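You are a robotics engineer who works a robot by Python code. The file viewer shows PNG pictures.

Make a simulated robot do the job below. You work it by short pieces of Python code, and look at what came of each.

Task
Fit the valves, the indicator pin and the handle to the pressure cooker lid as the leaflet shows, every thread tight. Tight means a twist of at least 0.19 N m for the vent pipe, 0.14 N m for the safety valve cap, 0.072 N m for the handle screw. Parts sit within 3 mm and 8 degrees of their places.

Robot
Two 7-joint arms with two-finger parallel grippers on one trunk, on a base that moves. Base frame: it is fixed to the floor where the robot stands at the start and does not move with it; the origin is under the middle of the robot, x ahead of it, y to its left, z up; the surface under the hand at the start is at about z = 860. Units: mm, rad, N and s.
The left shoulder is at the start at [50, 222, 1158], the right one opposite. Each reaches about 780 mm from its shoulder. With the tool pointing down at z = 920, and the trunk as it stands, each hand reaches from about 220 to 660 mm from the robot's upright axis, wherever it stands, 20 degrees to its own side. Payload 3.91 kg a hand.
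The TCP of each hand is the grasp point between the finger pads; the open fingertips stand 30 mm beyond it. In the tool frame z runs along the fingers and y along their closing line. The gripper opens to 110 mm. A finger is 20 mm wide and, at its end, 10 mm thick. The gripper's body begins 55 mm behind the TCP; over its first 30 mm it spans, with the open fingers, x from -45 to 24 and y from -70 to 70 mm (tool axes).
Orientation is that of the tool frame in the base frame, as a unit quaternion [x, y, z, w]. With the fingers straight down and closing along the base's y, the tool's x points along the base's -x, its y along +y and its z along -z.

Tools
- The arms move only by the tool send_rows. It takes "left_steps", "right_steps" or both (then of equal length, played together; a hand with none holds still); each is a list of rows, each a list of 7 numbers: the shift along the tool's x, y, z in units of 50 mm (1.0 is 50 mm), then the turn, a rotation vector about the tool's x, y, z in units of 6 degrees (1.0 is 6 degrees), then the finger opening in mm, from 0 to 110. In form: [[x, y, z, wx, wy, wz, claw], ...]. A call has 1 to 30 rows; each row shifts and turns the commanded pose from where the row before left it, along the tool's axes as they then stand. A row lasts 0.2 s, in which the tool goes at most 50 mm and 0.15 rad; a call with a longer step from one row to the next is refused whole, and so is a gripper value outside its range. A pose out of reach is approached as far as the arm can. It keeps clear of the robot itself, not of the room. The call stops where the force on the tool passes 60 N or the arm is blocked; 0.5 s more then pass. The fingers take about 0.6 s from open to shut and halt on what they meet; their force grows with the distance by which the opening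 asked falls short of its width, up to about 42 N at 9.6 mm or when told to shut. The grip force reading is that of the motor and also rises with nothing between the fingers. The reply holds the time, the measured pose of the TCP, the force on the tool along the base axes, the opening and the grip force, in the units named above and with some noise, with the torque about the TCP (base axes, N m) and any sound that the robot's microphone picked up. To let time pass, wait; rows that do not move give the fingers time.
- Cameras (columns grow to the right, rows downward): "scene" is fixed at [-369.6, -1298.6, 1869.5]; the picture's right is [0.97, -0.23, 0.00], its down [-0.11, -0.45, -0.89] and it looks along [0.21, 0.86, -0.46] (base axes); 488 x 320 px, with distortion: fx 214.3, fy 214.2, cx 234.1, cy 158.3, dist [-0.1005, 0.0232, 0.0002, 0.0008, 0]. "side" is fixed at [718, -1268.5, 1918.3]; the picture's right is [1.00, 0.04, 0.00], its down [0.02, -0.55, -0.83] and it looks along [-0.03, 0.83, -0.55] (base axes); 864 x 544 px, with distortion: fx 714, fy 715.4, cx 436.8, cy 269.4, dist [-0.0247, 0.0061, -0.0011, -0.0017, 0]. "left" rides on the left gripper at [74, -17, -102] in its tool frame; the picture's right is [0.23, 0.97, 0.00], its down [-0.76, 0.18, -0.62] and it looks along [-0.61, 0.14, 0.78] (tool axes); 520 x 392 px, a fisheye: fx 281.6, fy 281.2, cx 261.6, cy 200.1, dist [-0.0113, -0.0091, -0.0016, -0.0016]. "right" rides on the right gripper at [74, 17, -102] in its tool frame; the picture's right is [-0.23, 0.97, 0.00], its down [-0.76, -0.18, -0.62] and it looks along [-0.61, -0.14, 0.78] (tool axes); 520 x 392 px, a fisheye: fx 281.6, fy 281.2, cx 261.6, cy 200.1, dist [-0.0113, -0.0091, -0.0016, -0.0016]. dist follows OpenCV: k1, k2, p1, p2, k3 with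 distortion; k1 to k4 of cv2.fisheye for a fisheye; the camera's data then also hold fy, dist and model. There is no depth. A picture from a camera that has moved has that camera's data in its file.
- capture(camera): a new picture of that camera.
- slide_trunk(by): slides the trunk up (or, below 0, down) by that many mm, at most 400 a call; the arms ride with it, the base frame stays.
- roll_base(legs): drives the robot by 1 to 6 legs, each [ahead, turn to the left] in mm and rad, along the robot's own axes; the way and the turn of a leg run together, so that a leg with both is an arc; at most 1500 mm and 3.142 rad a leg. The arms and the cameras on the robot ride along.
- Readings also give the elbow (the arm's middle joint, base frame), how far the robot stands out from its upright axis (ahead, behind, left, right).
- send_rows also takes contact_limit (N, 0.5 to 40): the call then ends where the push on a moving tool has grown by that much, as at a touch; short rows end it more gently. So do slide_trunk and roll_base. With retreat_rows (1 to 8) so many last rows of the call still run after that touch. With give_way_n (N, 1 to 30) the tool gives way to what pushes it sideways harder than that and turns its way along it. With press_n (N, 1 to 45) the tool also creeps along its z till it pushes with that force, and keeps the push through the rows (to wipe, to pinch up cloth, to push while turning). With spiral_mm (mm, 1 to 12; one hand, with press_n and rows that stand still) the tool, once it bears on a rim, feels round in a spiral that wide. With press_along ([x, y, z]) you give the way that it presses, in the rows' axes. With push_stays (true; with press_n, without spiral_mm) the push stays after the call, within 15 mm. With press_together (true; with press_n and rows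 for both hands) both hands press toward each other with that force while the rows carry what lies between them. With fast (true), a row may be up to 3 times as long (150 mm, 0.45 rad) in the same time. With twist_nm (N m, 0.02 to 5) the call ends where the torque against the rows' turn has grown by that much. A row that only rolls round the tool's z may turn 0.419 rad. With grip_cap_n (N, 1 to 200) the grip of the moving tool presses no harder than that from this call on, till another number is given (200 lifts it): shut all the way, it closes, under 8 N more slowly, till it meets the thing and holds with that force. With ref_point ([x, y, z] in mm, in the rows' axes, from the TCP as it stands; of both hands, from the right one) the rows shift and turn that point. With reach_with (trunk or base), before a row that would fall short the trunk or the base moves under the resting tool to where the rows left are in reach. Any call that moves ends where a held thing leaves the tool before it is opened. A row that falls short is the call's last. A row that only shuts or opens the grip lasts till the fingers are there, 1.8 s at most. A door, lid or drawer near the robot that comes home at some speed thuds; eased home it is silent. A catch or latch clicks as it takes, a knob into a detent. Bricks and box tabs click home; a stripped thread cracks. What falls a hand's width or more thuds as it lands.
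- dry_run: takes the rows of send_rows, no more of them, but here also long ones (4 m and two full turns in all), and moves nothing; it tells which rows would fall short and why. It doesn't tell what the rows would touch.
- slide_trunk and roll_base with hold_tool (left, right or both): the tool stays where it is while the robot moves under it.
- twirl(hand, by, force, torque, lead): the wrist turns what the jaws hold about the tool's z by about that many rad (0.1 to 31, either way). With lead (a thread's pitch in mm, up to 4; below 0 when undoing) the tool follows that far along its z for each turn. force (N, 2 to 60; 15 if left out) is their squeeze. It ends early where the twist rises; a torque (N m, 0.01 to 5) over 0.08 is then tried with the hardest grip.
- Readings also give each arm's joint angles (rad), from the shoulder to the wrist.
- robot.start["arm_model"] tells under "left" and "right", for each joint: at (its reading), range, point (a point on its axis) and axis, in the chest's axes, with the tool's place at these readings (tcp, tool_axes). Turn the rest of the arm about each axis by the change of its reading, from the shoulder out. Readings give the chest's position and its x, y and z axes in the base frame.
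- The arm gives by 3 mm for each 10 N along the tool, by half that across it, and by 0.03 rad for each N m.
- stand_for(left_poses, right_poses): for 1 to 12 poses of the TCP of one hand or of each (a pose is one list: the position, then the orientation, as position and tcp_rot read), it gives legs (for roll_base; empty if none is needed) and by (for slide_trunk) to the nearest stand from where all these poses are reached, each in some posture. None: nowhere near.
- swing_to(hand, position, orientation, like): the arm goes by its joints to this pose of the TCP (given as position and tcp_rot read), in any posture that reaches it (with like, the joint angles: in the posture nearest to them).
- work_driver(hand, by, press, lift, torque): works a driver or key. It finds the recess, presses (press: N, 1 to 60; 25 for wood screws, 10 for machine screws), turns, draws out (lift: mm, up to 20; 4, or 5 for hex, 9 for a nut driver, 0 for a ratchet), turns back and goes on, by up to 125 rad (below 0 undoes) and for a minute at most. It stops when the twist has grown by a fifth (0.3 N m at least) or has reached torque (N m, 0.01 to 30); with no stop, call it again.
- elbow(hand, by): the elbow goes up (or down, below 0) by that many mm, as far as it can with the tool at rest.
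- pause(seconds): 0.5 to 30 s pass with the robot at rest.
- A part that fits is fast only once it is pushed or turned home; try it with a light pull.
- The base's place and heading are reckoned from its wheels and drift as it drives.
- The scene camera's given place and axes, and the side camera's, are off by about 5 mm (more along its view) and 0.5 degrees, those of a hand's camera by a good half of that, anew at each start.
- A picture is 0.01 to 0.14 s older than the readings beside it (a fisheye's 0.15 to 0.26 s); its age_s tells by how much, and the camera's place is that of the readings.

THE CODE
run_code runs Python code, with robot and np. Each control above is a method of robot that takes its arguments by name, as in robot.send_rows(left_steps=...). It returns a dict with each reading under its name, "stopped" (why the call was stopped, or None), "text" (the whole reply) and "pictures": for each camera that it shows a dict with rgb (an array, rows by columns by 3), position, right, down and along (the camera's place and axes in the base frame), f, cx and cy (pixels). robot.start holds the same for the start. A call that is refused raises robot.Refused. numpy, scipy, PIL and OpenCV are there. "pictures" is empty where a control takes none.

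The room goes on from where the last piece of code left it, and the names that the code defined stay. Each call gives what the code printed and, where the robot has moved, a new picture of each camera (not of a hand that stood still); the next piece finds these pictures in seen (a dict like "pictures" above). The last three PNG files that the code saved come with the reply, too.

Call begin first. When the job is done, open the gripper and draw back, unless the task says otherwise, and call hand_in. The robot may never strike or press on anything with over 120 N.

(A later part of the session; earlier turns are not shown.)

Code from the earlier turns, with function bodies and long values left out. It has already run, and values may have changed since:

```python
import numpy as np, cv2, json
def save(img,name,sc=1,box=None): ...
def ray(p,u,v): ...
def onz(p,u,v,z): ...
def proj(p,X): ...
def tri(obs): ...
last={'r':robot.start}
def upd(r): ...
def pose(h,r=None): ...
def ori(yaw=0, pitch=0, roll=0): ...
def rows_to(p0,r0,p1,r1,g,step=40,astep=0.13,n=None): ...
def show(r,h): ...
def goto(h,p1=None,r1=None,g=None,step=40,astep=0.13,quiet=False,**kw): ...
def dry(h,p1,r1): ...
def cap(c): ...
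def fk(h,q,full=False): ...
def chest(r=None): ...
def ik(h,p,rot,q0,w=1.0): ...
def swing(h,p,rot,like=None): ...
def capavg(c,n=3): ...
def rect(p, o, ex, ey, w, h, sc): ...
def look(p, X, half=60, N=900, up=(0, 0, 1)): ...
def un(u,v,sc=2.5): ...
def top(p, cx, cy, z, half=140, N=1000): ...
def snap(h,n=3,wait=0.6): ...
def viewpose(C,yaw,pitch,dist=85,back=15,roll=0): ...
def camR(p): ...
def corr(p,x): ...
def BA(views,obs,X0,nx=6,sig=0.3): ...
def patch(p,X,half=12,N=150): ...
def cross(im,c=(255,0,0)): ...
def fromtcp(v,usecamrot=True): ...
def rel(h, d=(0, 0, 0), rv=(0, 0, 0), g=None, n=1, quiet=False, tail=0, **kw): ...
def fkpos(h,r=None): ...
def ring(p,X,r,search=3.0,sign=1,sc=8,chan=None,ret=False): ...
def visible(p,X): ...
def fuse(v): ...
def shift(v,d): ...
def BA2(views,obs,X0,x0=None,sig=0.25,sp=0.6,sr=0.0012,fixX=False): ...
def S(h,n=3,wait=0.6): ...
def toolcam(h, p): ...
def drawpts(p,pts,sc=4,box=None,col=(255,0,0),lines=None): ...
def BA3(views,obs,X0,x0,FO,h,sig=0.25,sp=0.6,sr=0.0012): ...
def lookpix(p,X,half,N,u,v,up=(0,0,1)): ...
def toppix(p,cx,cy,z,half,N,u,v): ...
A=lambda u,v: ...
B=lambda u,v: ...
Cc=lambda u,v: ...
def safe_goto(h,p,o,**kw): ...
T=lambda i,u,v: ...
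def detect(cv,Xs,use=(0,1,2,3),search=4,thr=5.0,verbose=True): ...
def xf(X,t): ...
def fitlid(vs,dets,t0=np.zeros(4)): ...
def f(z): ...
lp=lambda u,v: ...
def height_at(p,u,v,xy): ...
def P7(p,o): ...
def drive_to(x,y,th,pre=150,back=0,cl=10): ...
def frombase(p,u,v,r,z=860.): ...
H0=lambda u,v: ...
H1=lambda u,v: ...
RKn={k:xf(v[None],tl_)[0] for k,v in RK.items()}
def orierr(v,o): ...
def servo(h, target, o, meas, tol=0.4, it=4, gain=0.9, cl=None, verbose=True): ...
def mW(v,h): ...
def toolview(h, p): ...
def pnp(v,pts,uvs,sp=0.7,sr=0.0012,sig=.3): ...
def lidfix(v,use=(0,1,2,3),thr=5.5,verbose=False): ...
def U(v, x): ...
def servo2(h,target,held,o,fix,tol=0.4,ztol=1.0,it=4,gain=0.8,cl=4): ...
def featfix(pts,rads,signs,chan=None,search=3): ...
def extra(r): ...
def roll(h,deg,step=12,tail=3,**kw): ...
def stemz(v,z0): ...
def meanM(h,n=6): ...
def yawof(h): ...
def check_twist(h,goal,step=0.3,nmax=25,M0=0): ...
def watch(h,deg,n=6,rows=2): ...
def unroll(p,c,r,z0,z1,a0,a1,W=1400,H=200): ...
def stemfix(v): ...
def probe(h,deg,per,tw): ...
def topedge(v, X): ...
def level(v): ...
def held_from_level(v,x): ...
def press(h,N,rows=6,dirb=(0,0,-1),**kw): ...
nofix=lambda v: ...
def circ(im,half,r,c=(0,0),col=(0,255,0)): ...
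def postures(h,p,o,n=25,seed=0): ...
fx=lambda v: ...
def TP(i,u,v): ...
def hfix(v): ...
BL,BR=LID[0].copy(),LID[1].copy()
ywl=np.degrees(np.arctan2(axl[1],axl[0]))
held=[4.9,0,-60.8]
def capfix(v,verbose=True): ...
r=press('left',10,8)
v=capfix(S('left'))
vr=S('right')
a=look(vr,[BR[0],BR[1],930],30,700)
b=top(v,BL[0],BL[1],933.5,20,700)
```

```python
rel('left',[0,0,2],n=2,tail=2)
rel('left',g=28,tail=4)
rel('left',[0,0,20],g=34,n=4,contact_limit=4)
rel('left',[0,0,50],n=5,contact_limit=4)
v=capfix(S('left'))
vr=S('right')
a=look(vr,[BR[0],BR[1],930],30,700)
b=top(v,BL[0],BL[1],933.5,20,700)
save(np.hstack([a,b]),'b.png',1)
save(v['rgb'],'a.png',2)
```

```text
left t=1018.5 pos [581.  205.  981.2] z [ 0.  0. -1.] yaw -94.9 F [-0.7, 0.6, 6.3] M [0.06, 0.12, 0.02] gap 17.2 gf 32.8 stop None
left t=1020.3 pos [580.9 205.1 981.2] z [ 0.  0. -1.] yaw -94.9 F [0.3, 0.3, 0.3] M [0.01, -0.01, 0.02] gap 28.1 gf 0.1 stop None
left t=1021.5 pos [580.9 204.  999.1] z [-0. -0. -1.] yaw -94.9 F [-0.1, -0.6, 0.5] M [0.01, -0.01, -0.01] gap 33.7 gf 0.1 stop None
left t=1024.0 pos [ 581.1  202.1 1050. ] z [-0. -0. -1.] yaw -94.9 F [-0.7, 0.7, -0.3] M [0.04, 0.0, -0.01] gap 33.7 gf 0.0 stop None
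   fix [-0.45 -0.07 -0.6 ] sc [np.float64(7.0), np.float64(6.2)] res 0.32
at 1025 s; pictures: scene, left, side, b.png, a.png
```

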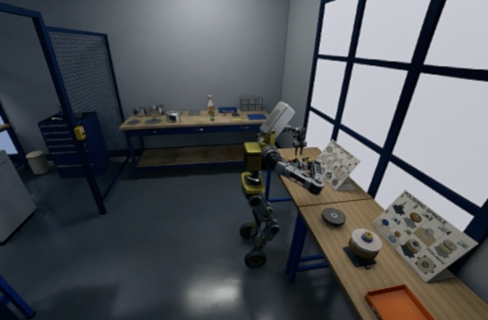

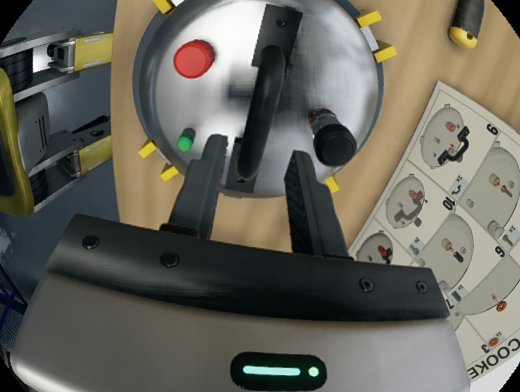

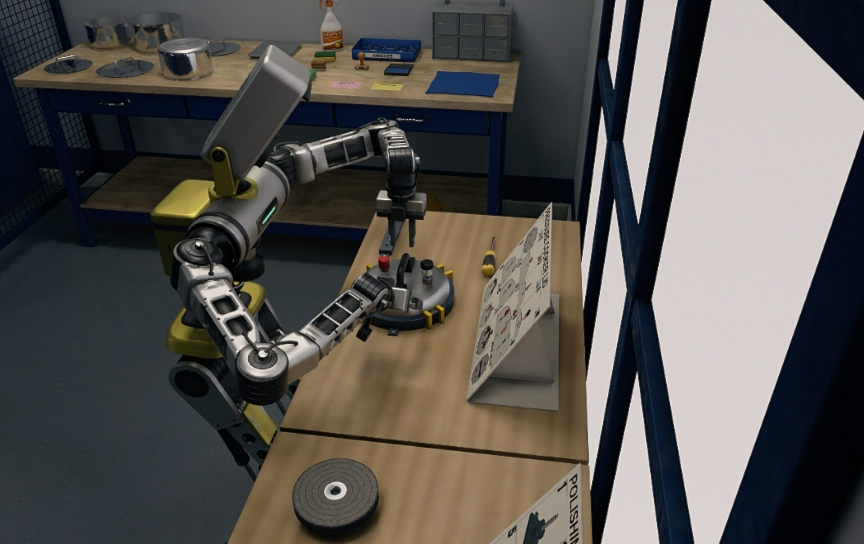

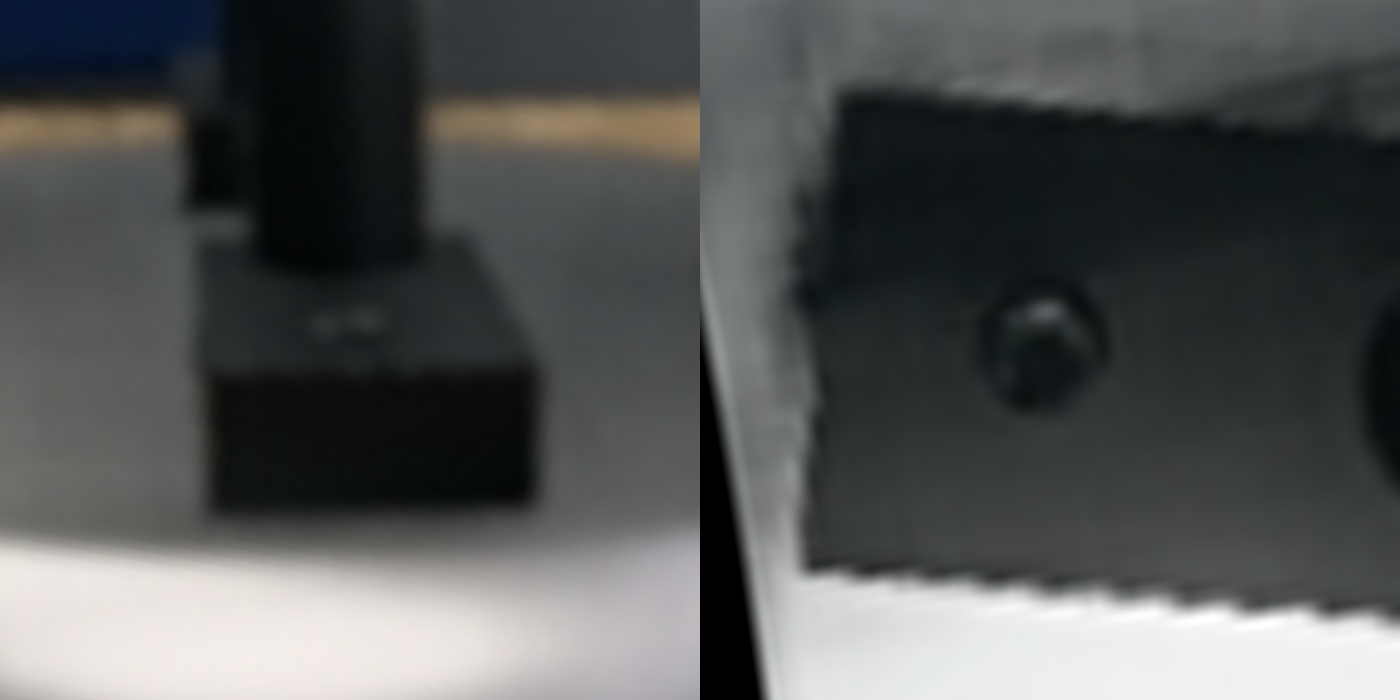

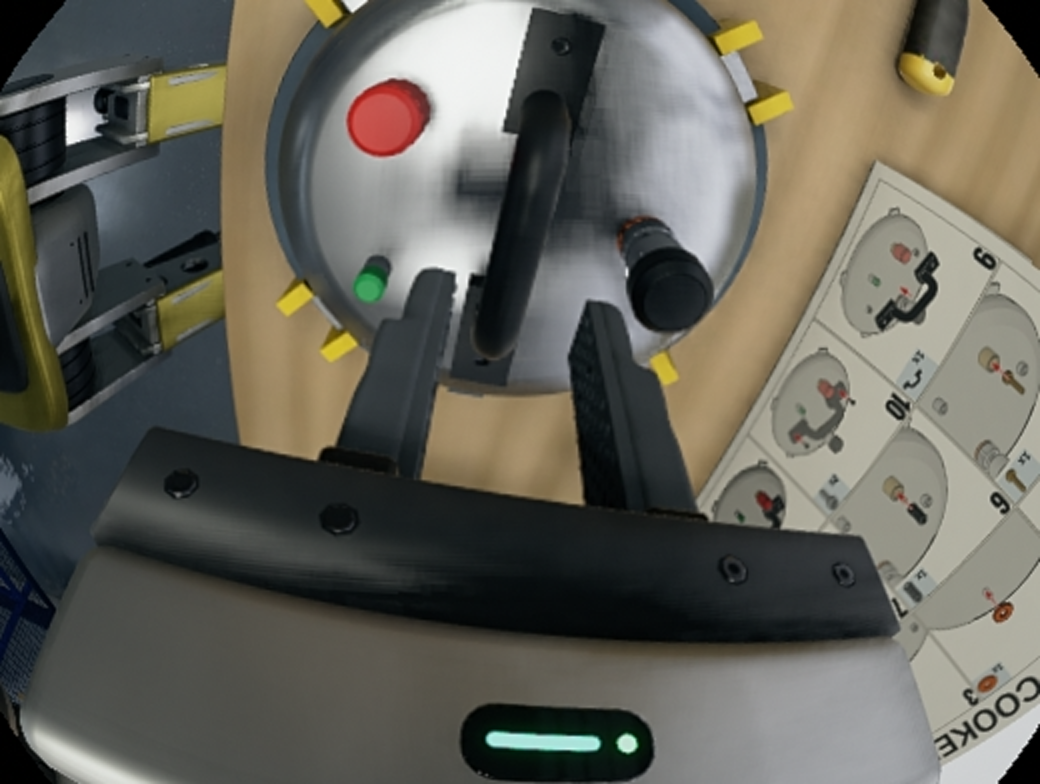

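```python
print({k:np.round(x,1) for k,x in RKn.items()})
o=ori(ywl,0)
safe_goto('left',np.array([540,330,1070.]),o)
safe_goto('left',np.array([509,425,960.]),o,g=26)
v=S('left')
save(v['rgb'],'a.png',2)
save(top(v,510,450,885,45,900),'b.png',1)
```

```text
{'washer': array([521.7, 585.2, 887.3]), 'peg': array([521.1, 584.6, 890. ]), 'spring': array([513.8, 536.7, 898.9]), 'springbase': array([514.1, 537.2, 876.4]), 'green': array([514.4, 505.3, 887.6]), 's1': array([510.8, 466.1, 887.6]), 's2': array([508. , 431.8, 887.7]), 'rackc': array([523.1, 405.8, 877.5]), 'rackc2': array([488.4, 409. , 878.5])}
left t=1026.4 pos [ 542.5  332.4 1068.9] z [ 0. -0. -1.] yaw -94.9 F [-0.1, -0.4, -0.4] M [0.0, -0.02, 0.02] gap 33.7 gf 0.1 stop None
left t=1027.6 pos [504.7 422.  958.4] z [-0.  0. -1.] yaw -95.1 F [0.0, -0.5, -0.1] M [0.0, -0.03, 0.0] gap 25.9 gf 0.1 stop None
at 1028 s; pictures: scene, left, side, a.png, b.png
```

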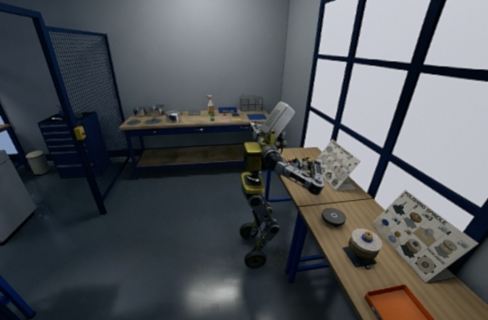

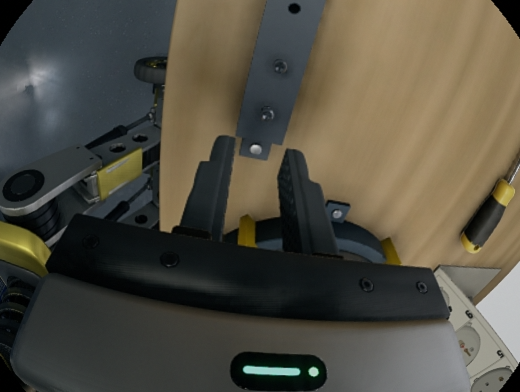

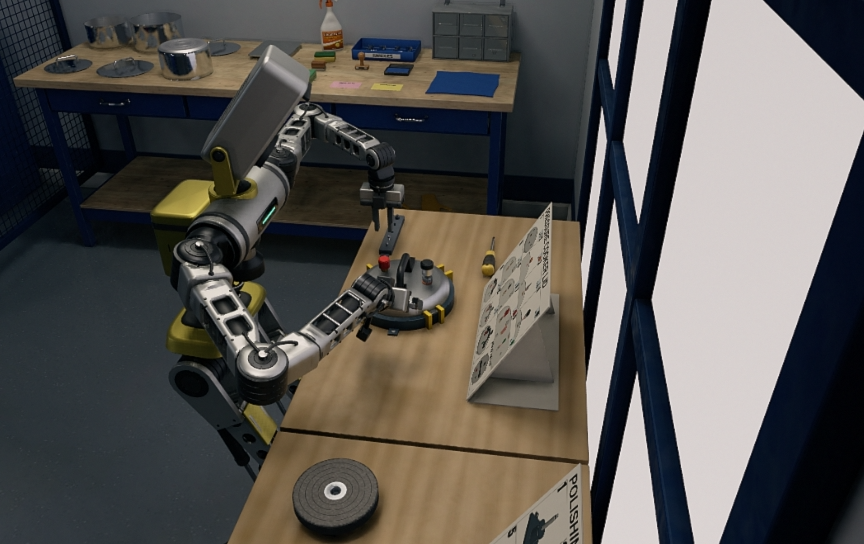

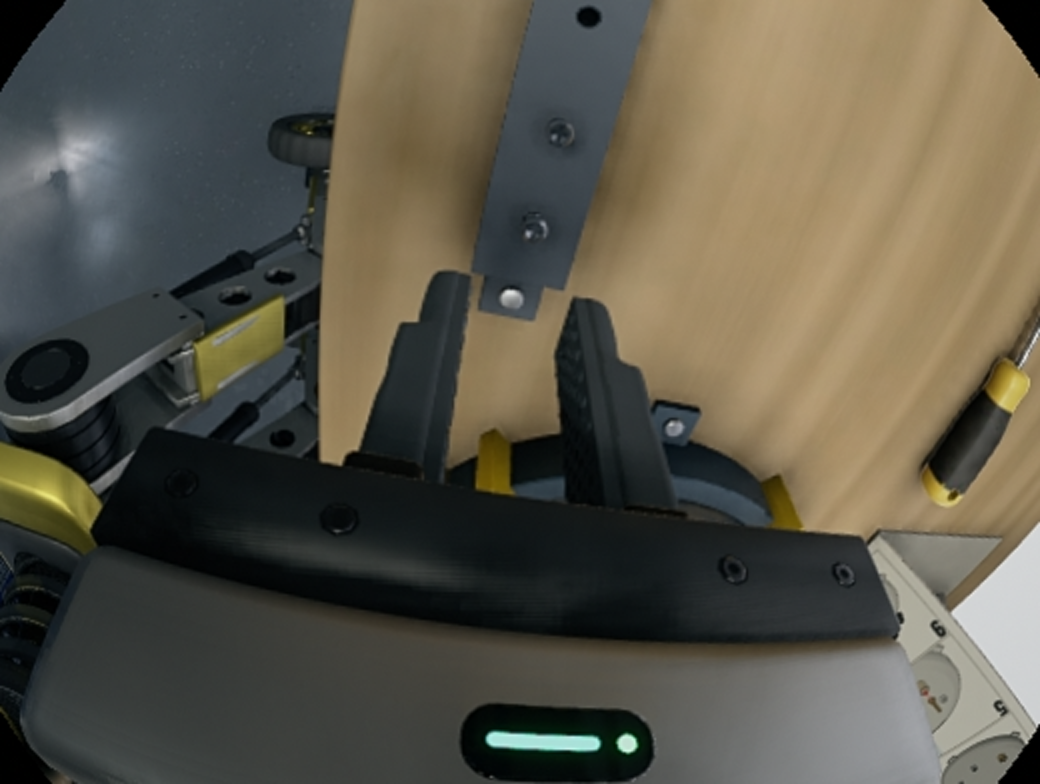

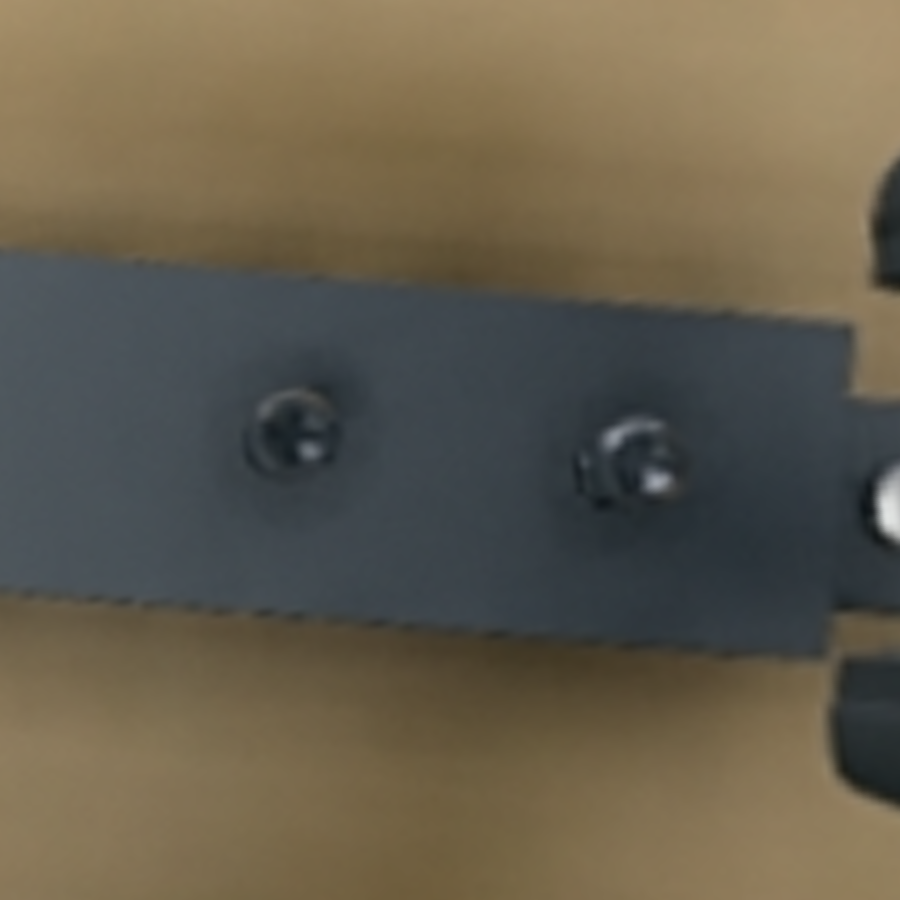

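```python
vA=v
safe_goto('left',np.array([540,449,975.]),ori(-150,15),g=70)
safe_goto('left',np.array([525,452,928.]),ori(-170,35),g=80,contact_limit=4)
vB=S('left')
save(vB['rgb'],'a.png',2)
save(look(vB,[510,449,885],35,1000),'b.png',1)
```

```text
left t=1030.2 pos [541.3 451.4 976.8] z [-0.23 -0.14 -0.96] yaw -150.1 F [0.0, -0.2, -0.6] M [-0.01, -0.01, 0.0] gap 69.8 gf 0.0 stop None
left t=1032.6 pos [526.6 451.4 925.8] z [-0.56 -0.1  -0.82] yaw -169.8 F [0.2, 0.1, 0.6] M [-0.01, -0.02, 0.01] gap 79.7 gf 0.0 stop None
at 1033 s; pictures: scene, left, side, a.png, b.png
```

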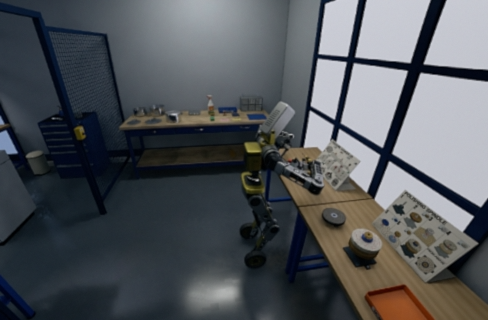

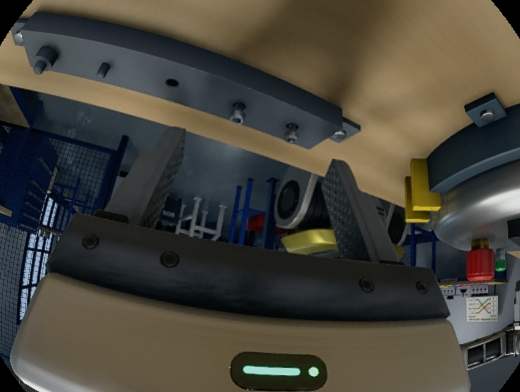

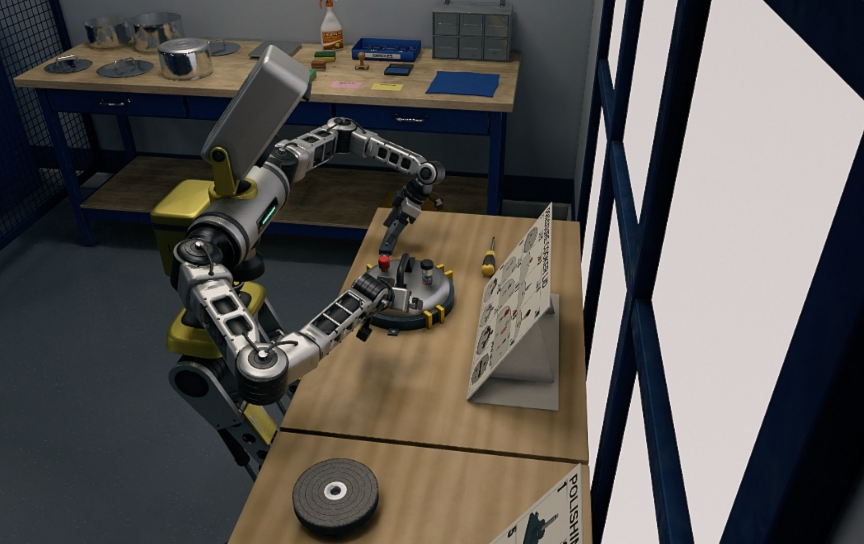

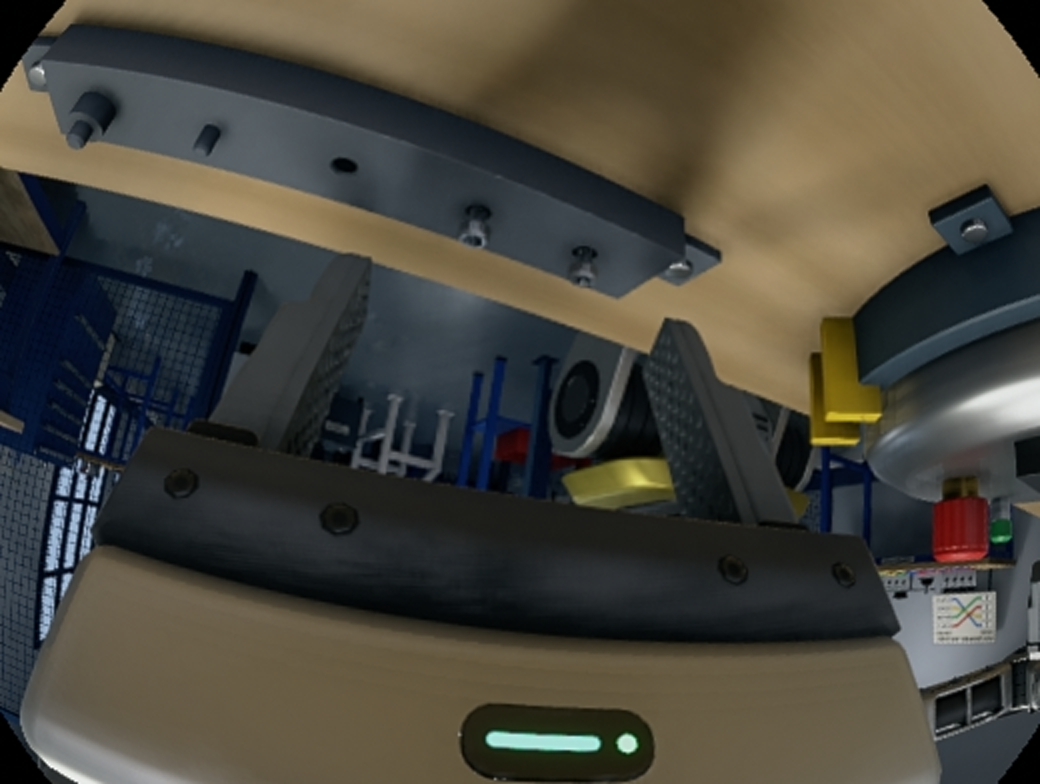

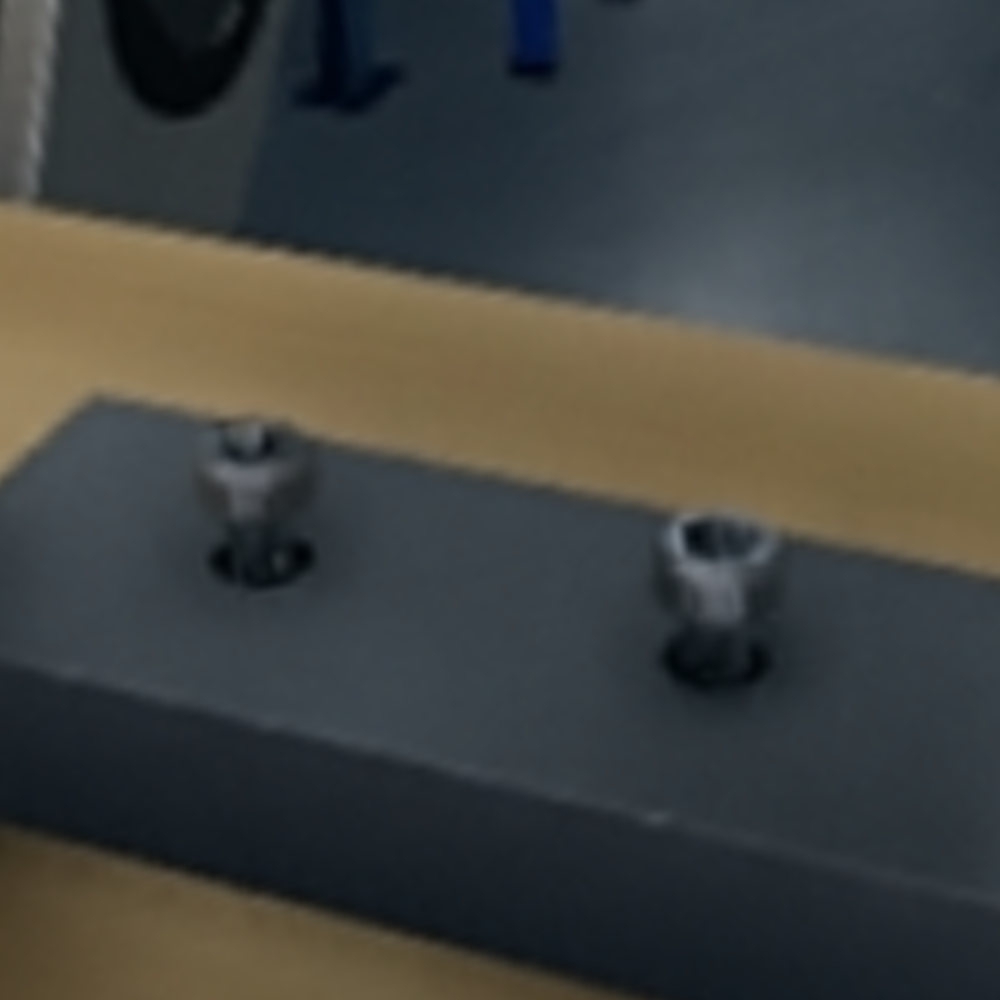

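```python
C=[510,449,885]
S1,e1=tri([lookpix(vB,C,35,1000,718,536),toppix(vA,510,450,885,45,900,295,431)])
S2,e2=tri([lookpix(vB,C,35,1000,255,440),toppix(vA,510,450,885,45,900,641,456)])
print(S1,e1,S2,e2)
print('hole z',height_at(*lookpix(vB,C,35,1000,716,658),S1),height_at(*lookpix(vB,C,35,1000,260,560),S2))
o=ori(ywl,0)
safe_goto('left',np.array([525,455,965.]),ori(-140,15),g=40)
safe_goto('left',np.array([S1[0],S1[1],935.]),o,g=22,contact_limit=4)
vC=S('left')
save(vC['rgb'],'a.png',2)
im=top(vC,S1[0],S1[1],S1[2],25,900)
save(circ(cross(im),25,4.25),'b.png',1)
```

```text
[511.78 465.28 885.98] [0.35, 0.35] [509.33 430.85 886.2 ] [0.42, 0.42]
hole z [511.78 465.3  875.98] [509.57 430.32 876.1 ]
left t=1034.7 pos [524.8 454.3 967.3] z [-0.2  -0.17 -0.97] yaw -140.0 F [0.2, -1.2, -0.2] M [0.0, 0.0, -0.01] gap 39.8 gf 0.1 stop None
left t=1036.6 pos [510.2 467.2 936.2] z [-0.01  0.   -1.  ] yaw -94.9 F [-0.4, 0.0, -0.2] M [-0.02, -0.02, 0.01] gap 21.9 gf 0.1 stop None
at 1037 s; pictures: scene, left, side, a.png, b.png
```

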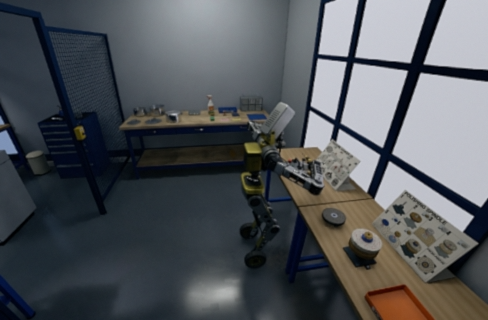

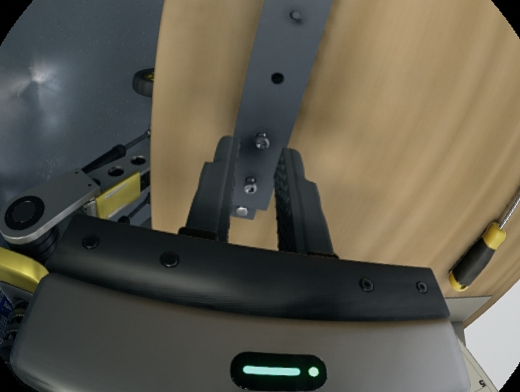

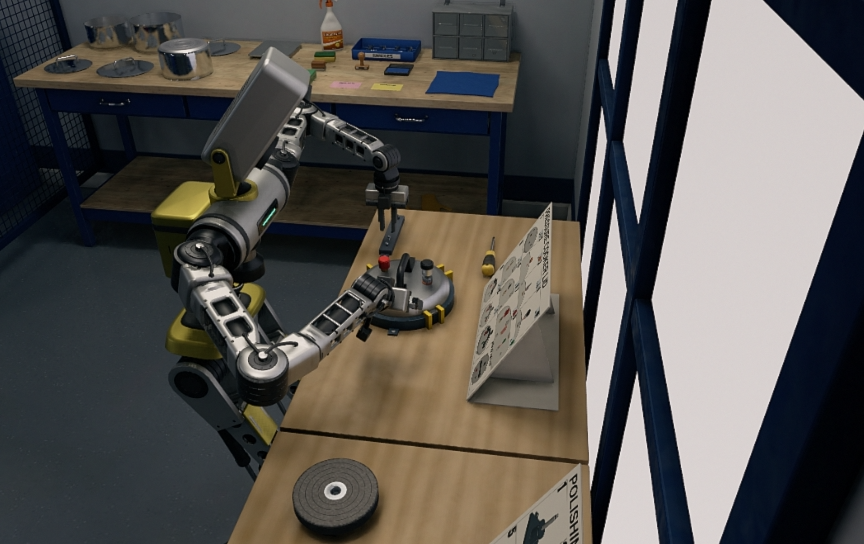

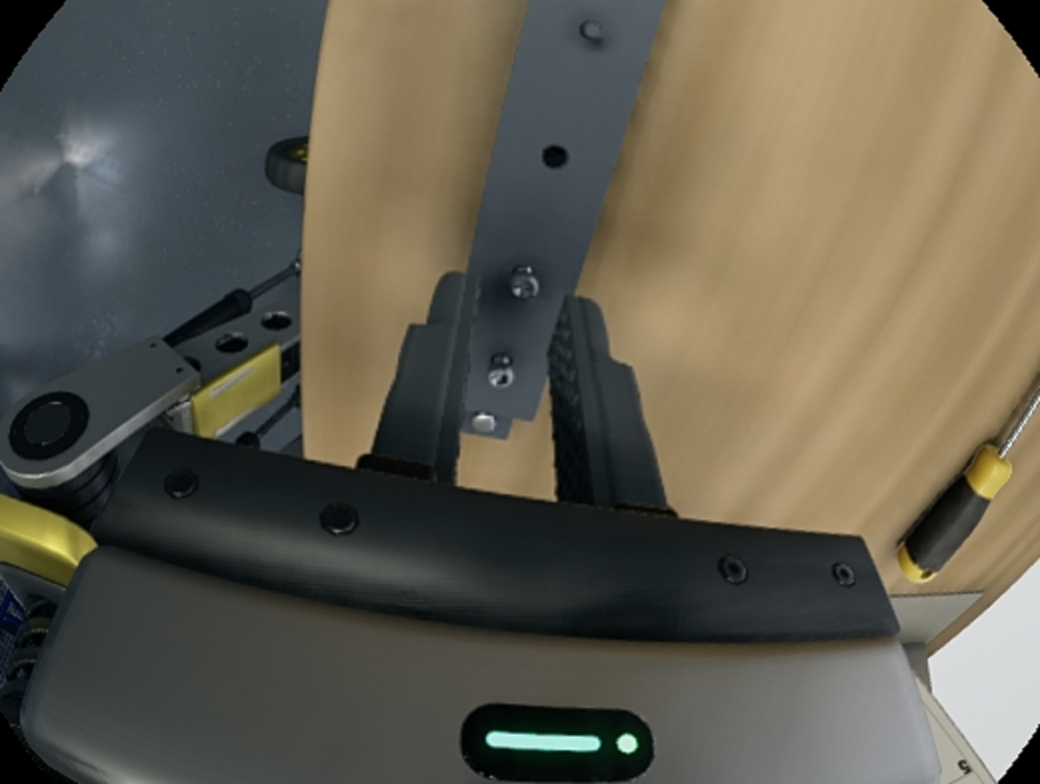

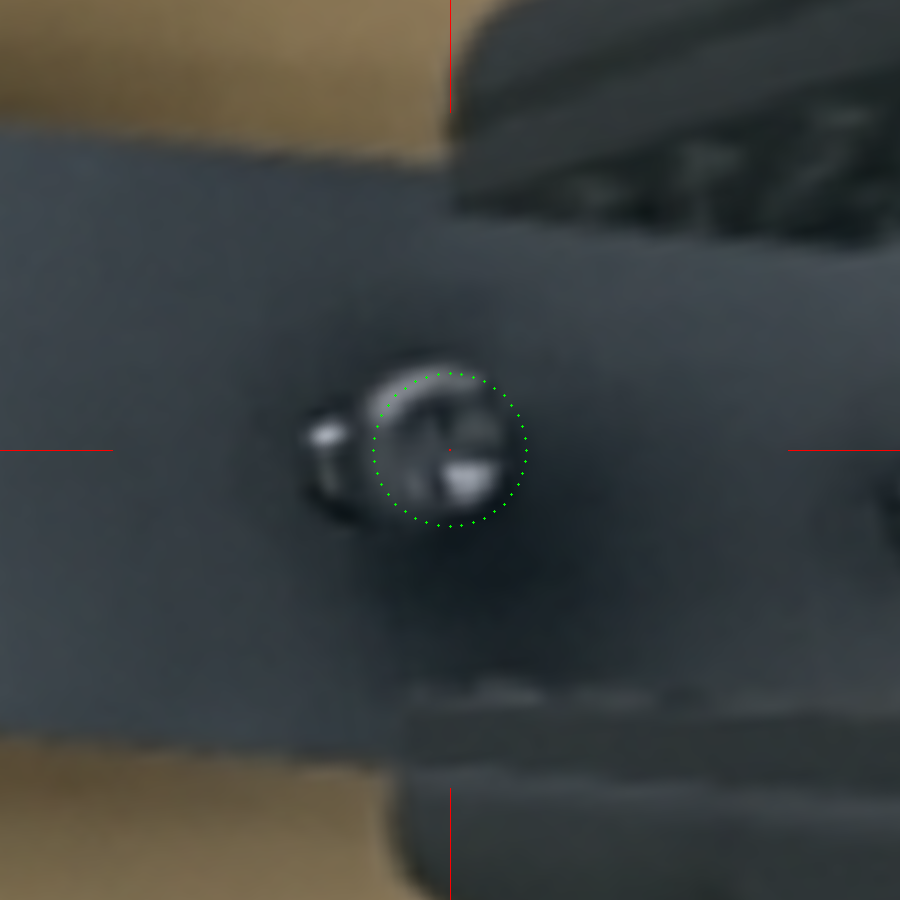

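```python
H0=onz(vC,555/2-.25,156/2-.25,876.3)
for r_ in (3,3.5,4): print(r_,ring(vC,H0,r_,sign=1))
H0,_=ring(vC,H0,3.5,sign=1)
S1c=np.array([S1[0]+0.35,S1[1]+0.2,886.0])
hfix=featfix([H0],[3.5],[1])
v,err=servo2('left',[S1c[0],S1c[1],892],[0,0,-30],o,hfix,it=2,tol=0.5,ztol=2)
rel('left',[err[0]*.5,err[1]*.5,-11+err[2]],n=6,contact_limit=3)
v,err=servo2('left',[S1c[0],S1c[1],879.8],[0,0,-30],o,hfix,it=3,tol=0.45,ztol=0.8,cl=3)
save(v['rgb'],'a.png',2)
im=top(v,S1c[0],S1c[1],S1c[2],25,900)
save(circ(cross(im),25,4.25),'b.png',1)
```

```text
3 (array([515.08, 505.74, 876.3 ]), np.float64(6.027462521025316))
3.5 (array([515.25, 505.75, 876.3 ]), np.float64(7.216511445814255))
4 (array([515.43, 505.73, 876.3 ]), np.float64(6.636665775774785))
   fix [ 0.09 -0.08  0.03] sc 7.1
  err [  2.53  -1.63 -14.4 ] ori [ 0.01 -0.54  0.13] F [0.3, -0.1, -0.19]
   fix [ 0.2  -0.07  0.03] sc 7.0
  err [-0.19  0.07  0.12] ori [ 0.12 -0.08  0.2 ] F [0.0, 0.5, 0.18]
left t=1040.9 pos [513.3 465.2 910.9] z [-0. -0. -1.] yaw -95.2 F [-0.3, 0.0, 0.5] M [0.02, 0.01, 0.01] gap 21.9 gf 0.0 stop None
   fix [-0.17  0.57 -0.15] sc 7.2
  err [-0.21 -0.16 -1.26] ori [ 0.13 -0.06  0.15] F [-0.56, 0.48, -0.03]
   fix [-0.12  0.22 -0.07] sc 7.1
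  err [-0.22 -0.09  0.98] ori [ 0.11 -0.04  0.17] F [0.1, 0.09, -0.01]
   fix [-0.15  0.23 -0.07] sc 7.1
  err [-0.19 -0.12  0.89] ori [ 0.11 -0.04  0.17] F [0.09, 0.38, 0.15]
   fix [-0.13 -0.06  0.  ] sc 7.3
  err [-0.29 -0.1   0.11] ori [ 0.15 -0.05  0.15] F [-0.52, -0.08, -0.4]
at 1045 s; pictures: scene, left, side, a.png, b.png
```

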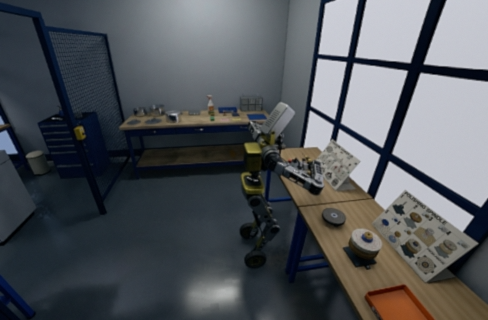

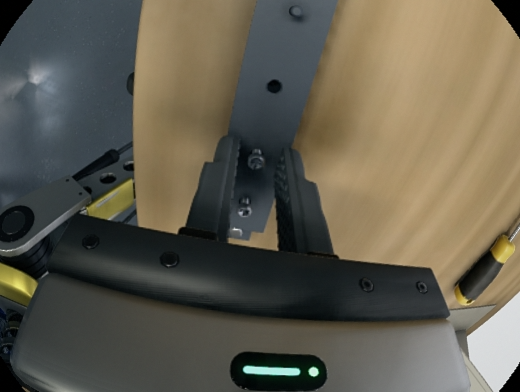

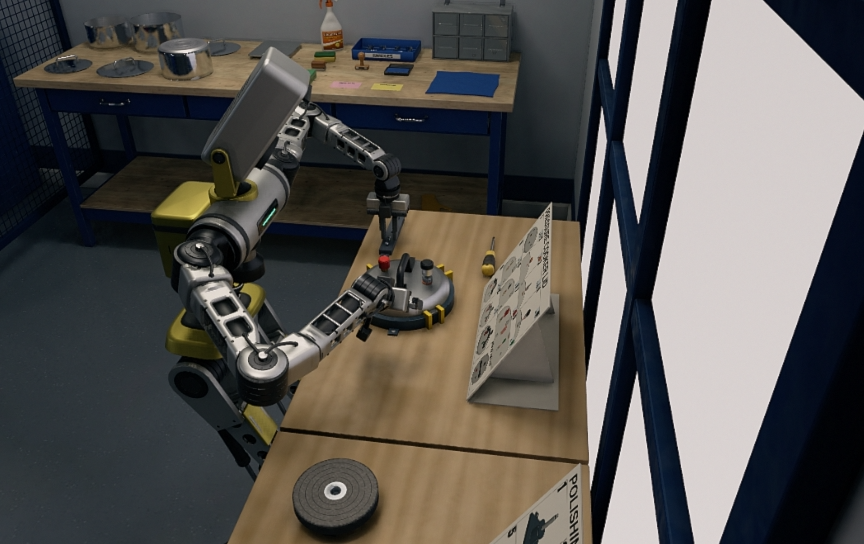

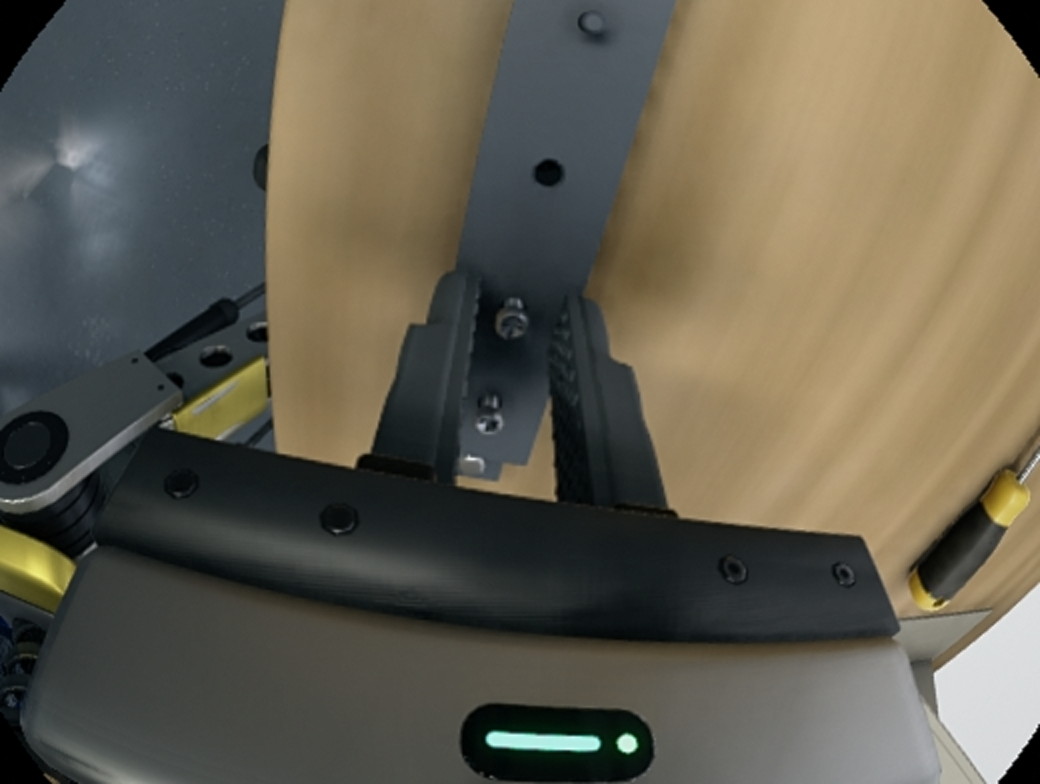

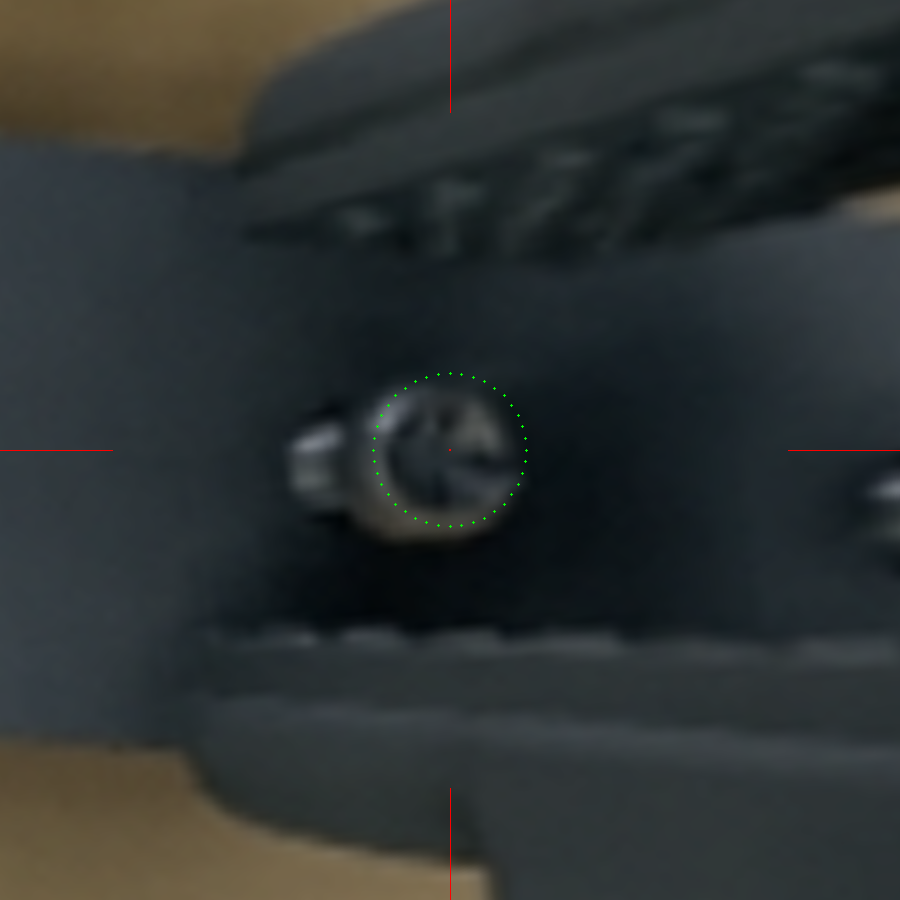

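```python
rel('left',[-0.4,0,0],g=13,tail=3,grip_cap_n=20)
rel('left',g=0,tail=6,grip_cap_n=20)
v=hfix(S('left')); print(v['T'],last['r']['left_mean force'])
t0=toolview('left',v)
save(v['rgb'],'a.png',2)
im=top(t0,0,0,-24,15,900)
save(circ(cross(im),15,4.25),'b.png',1)
```

```text
left t=1045.9 pos [513.9 464.9 909.3] z [-0. -0. -1.] yaw -95.2 F [-0.4, 0.1, 0.2] M [0.01, 0.04, 0.01] gap 12.9 gf 0.0 stop None
left t=1047.7 pos [513.9 464.9 909.3] z [-0. -0. -1.] yaw -95.2 F [-0.9, -1.1, -0.1] M [-0.02, -0.03, 0.02] gap 8.1 gf 31.7 stop None
   fix [-0.01 -0.08  0.02] sc 7.1
[512.41 465.23 909.7 ] [0.25, -0.13, 0.26]
at 1048 s; pictures: scene, left, side, a.png, b.png
```

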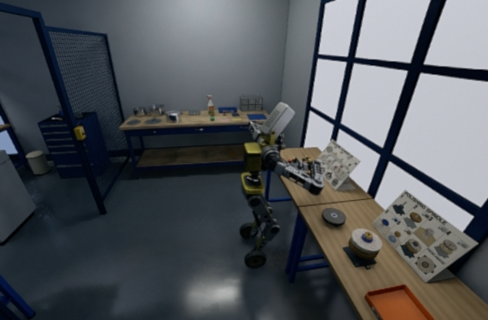

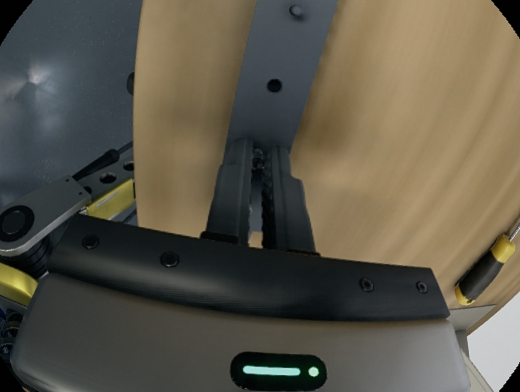

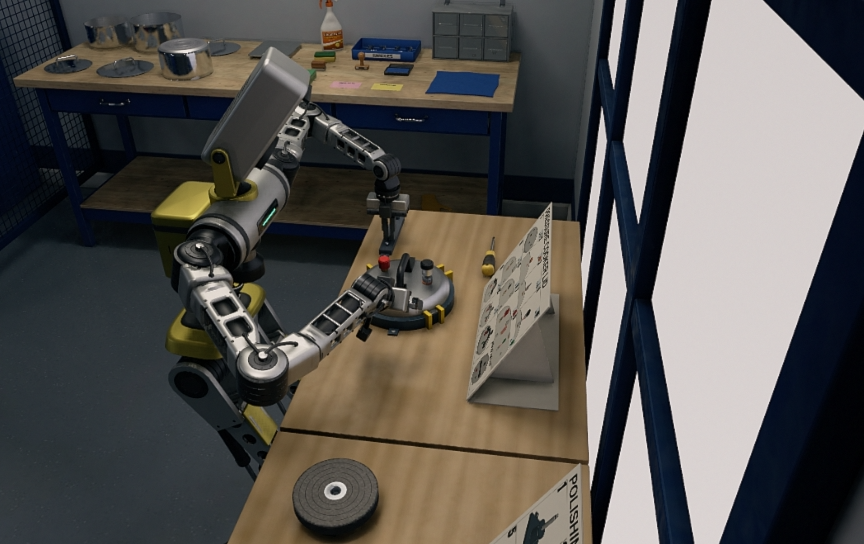

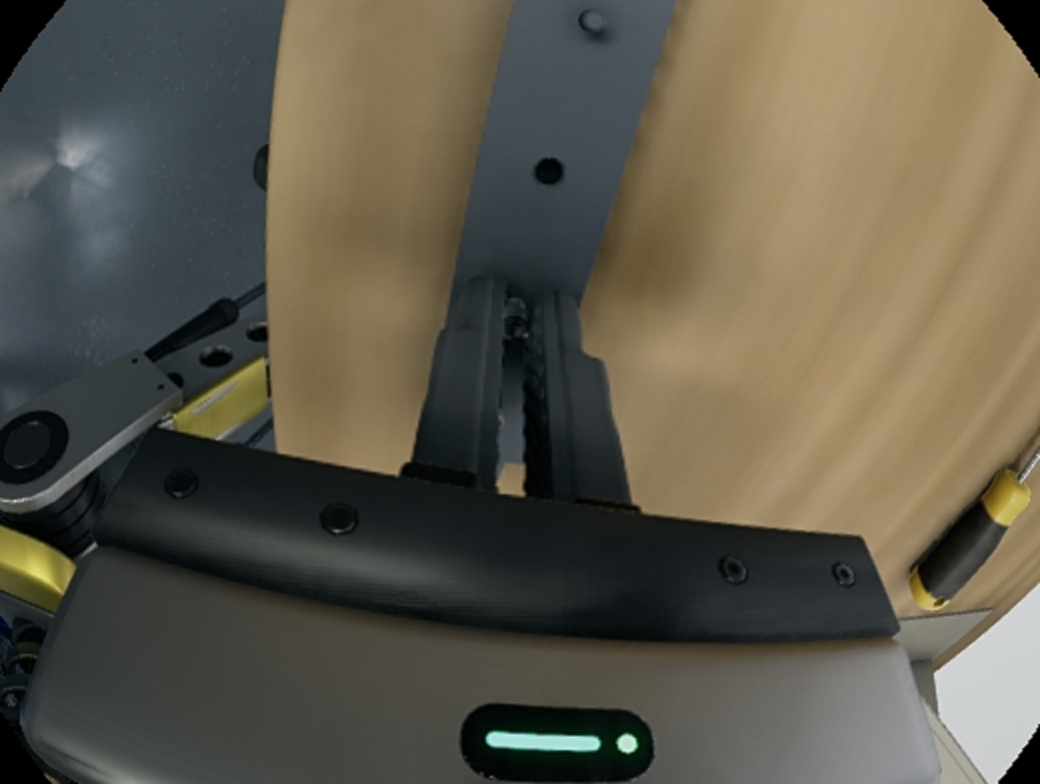

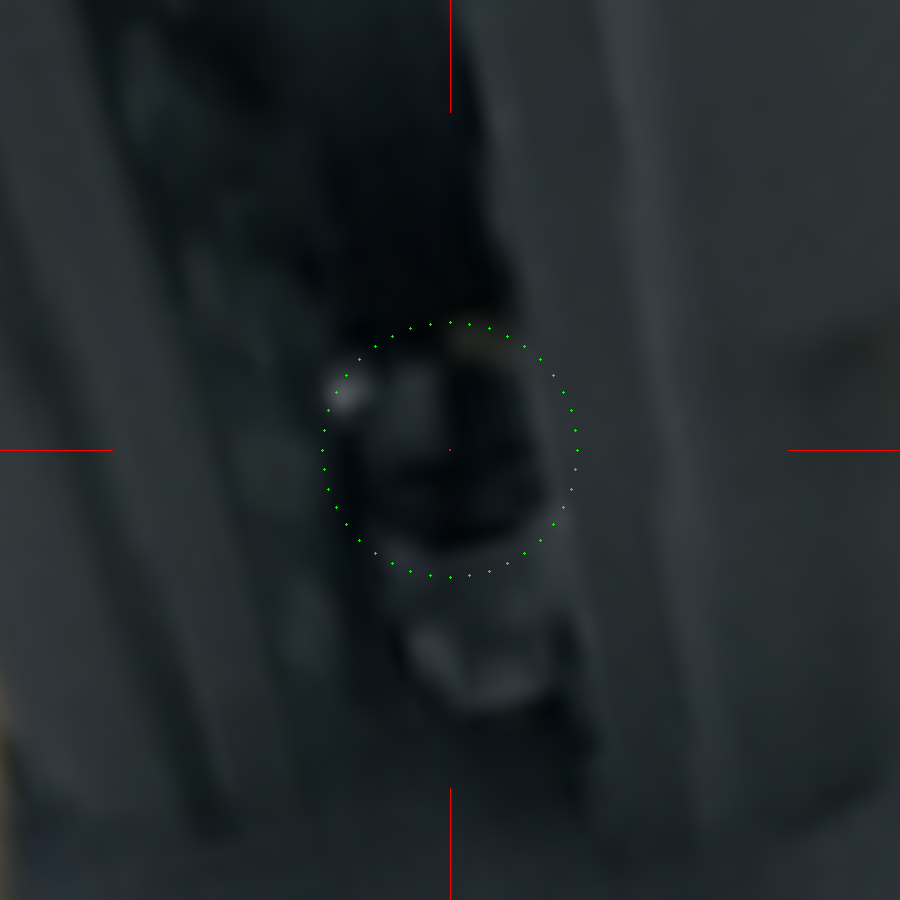

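```python
r=rel('left',[0,0,20],n=8,contact_limit=3); print(extra(r))
r=rel('left',[0,0,25],n=4,contact_limit=3)
r=rel('left',[60,0,0],n=3)
v=S('left')
t1=toolview('left',v)
save(v['rgb'],'a.png',2)
a=top(t1,0,0,-24,15,700)
b=look(t1,[0,0,-34],15,700)
save(np.hstack([circ(cross(a),15,4.25),cross(b)]),'b.png',1)
```

```text
left t=1050.2 pos [512.2 465.5 929.7] z [-0. -0. -1.] yaw -95.2 F [-0.8, -0.1, 0.9] M [-0.01, 0.01, -0.01] gap 8.1 gf 30.9 stop None
["left joints allow a turn about the tool's z of: [1.92, -4.014]", 'stops so far: 1']
left t=1051.6 pos [511.7 465.1 954.5] z [-0. -0. -1.] yaw -95.2 F [0.1, 0.0, 0.6] M [0.01, -0.01, 0.02] gap 8.1 gf 31.2 stop None
left t=1052.6 pos [571.4 465.3 954.1] z [-0. -0. -1.] yaw -95.2 F [0.5, -0.1, 0.5] M [0.0, 0.02, -0.03] gap 8.1 gf 31.5 stop None
at 1053 s; pictures: scene, left, side, a.png, b.png
```

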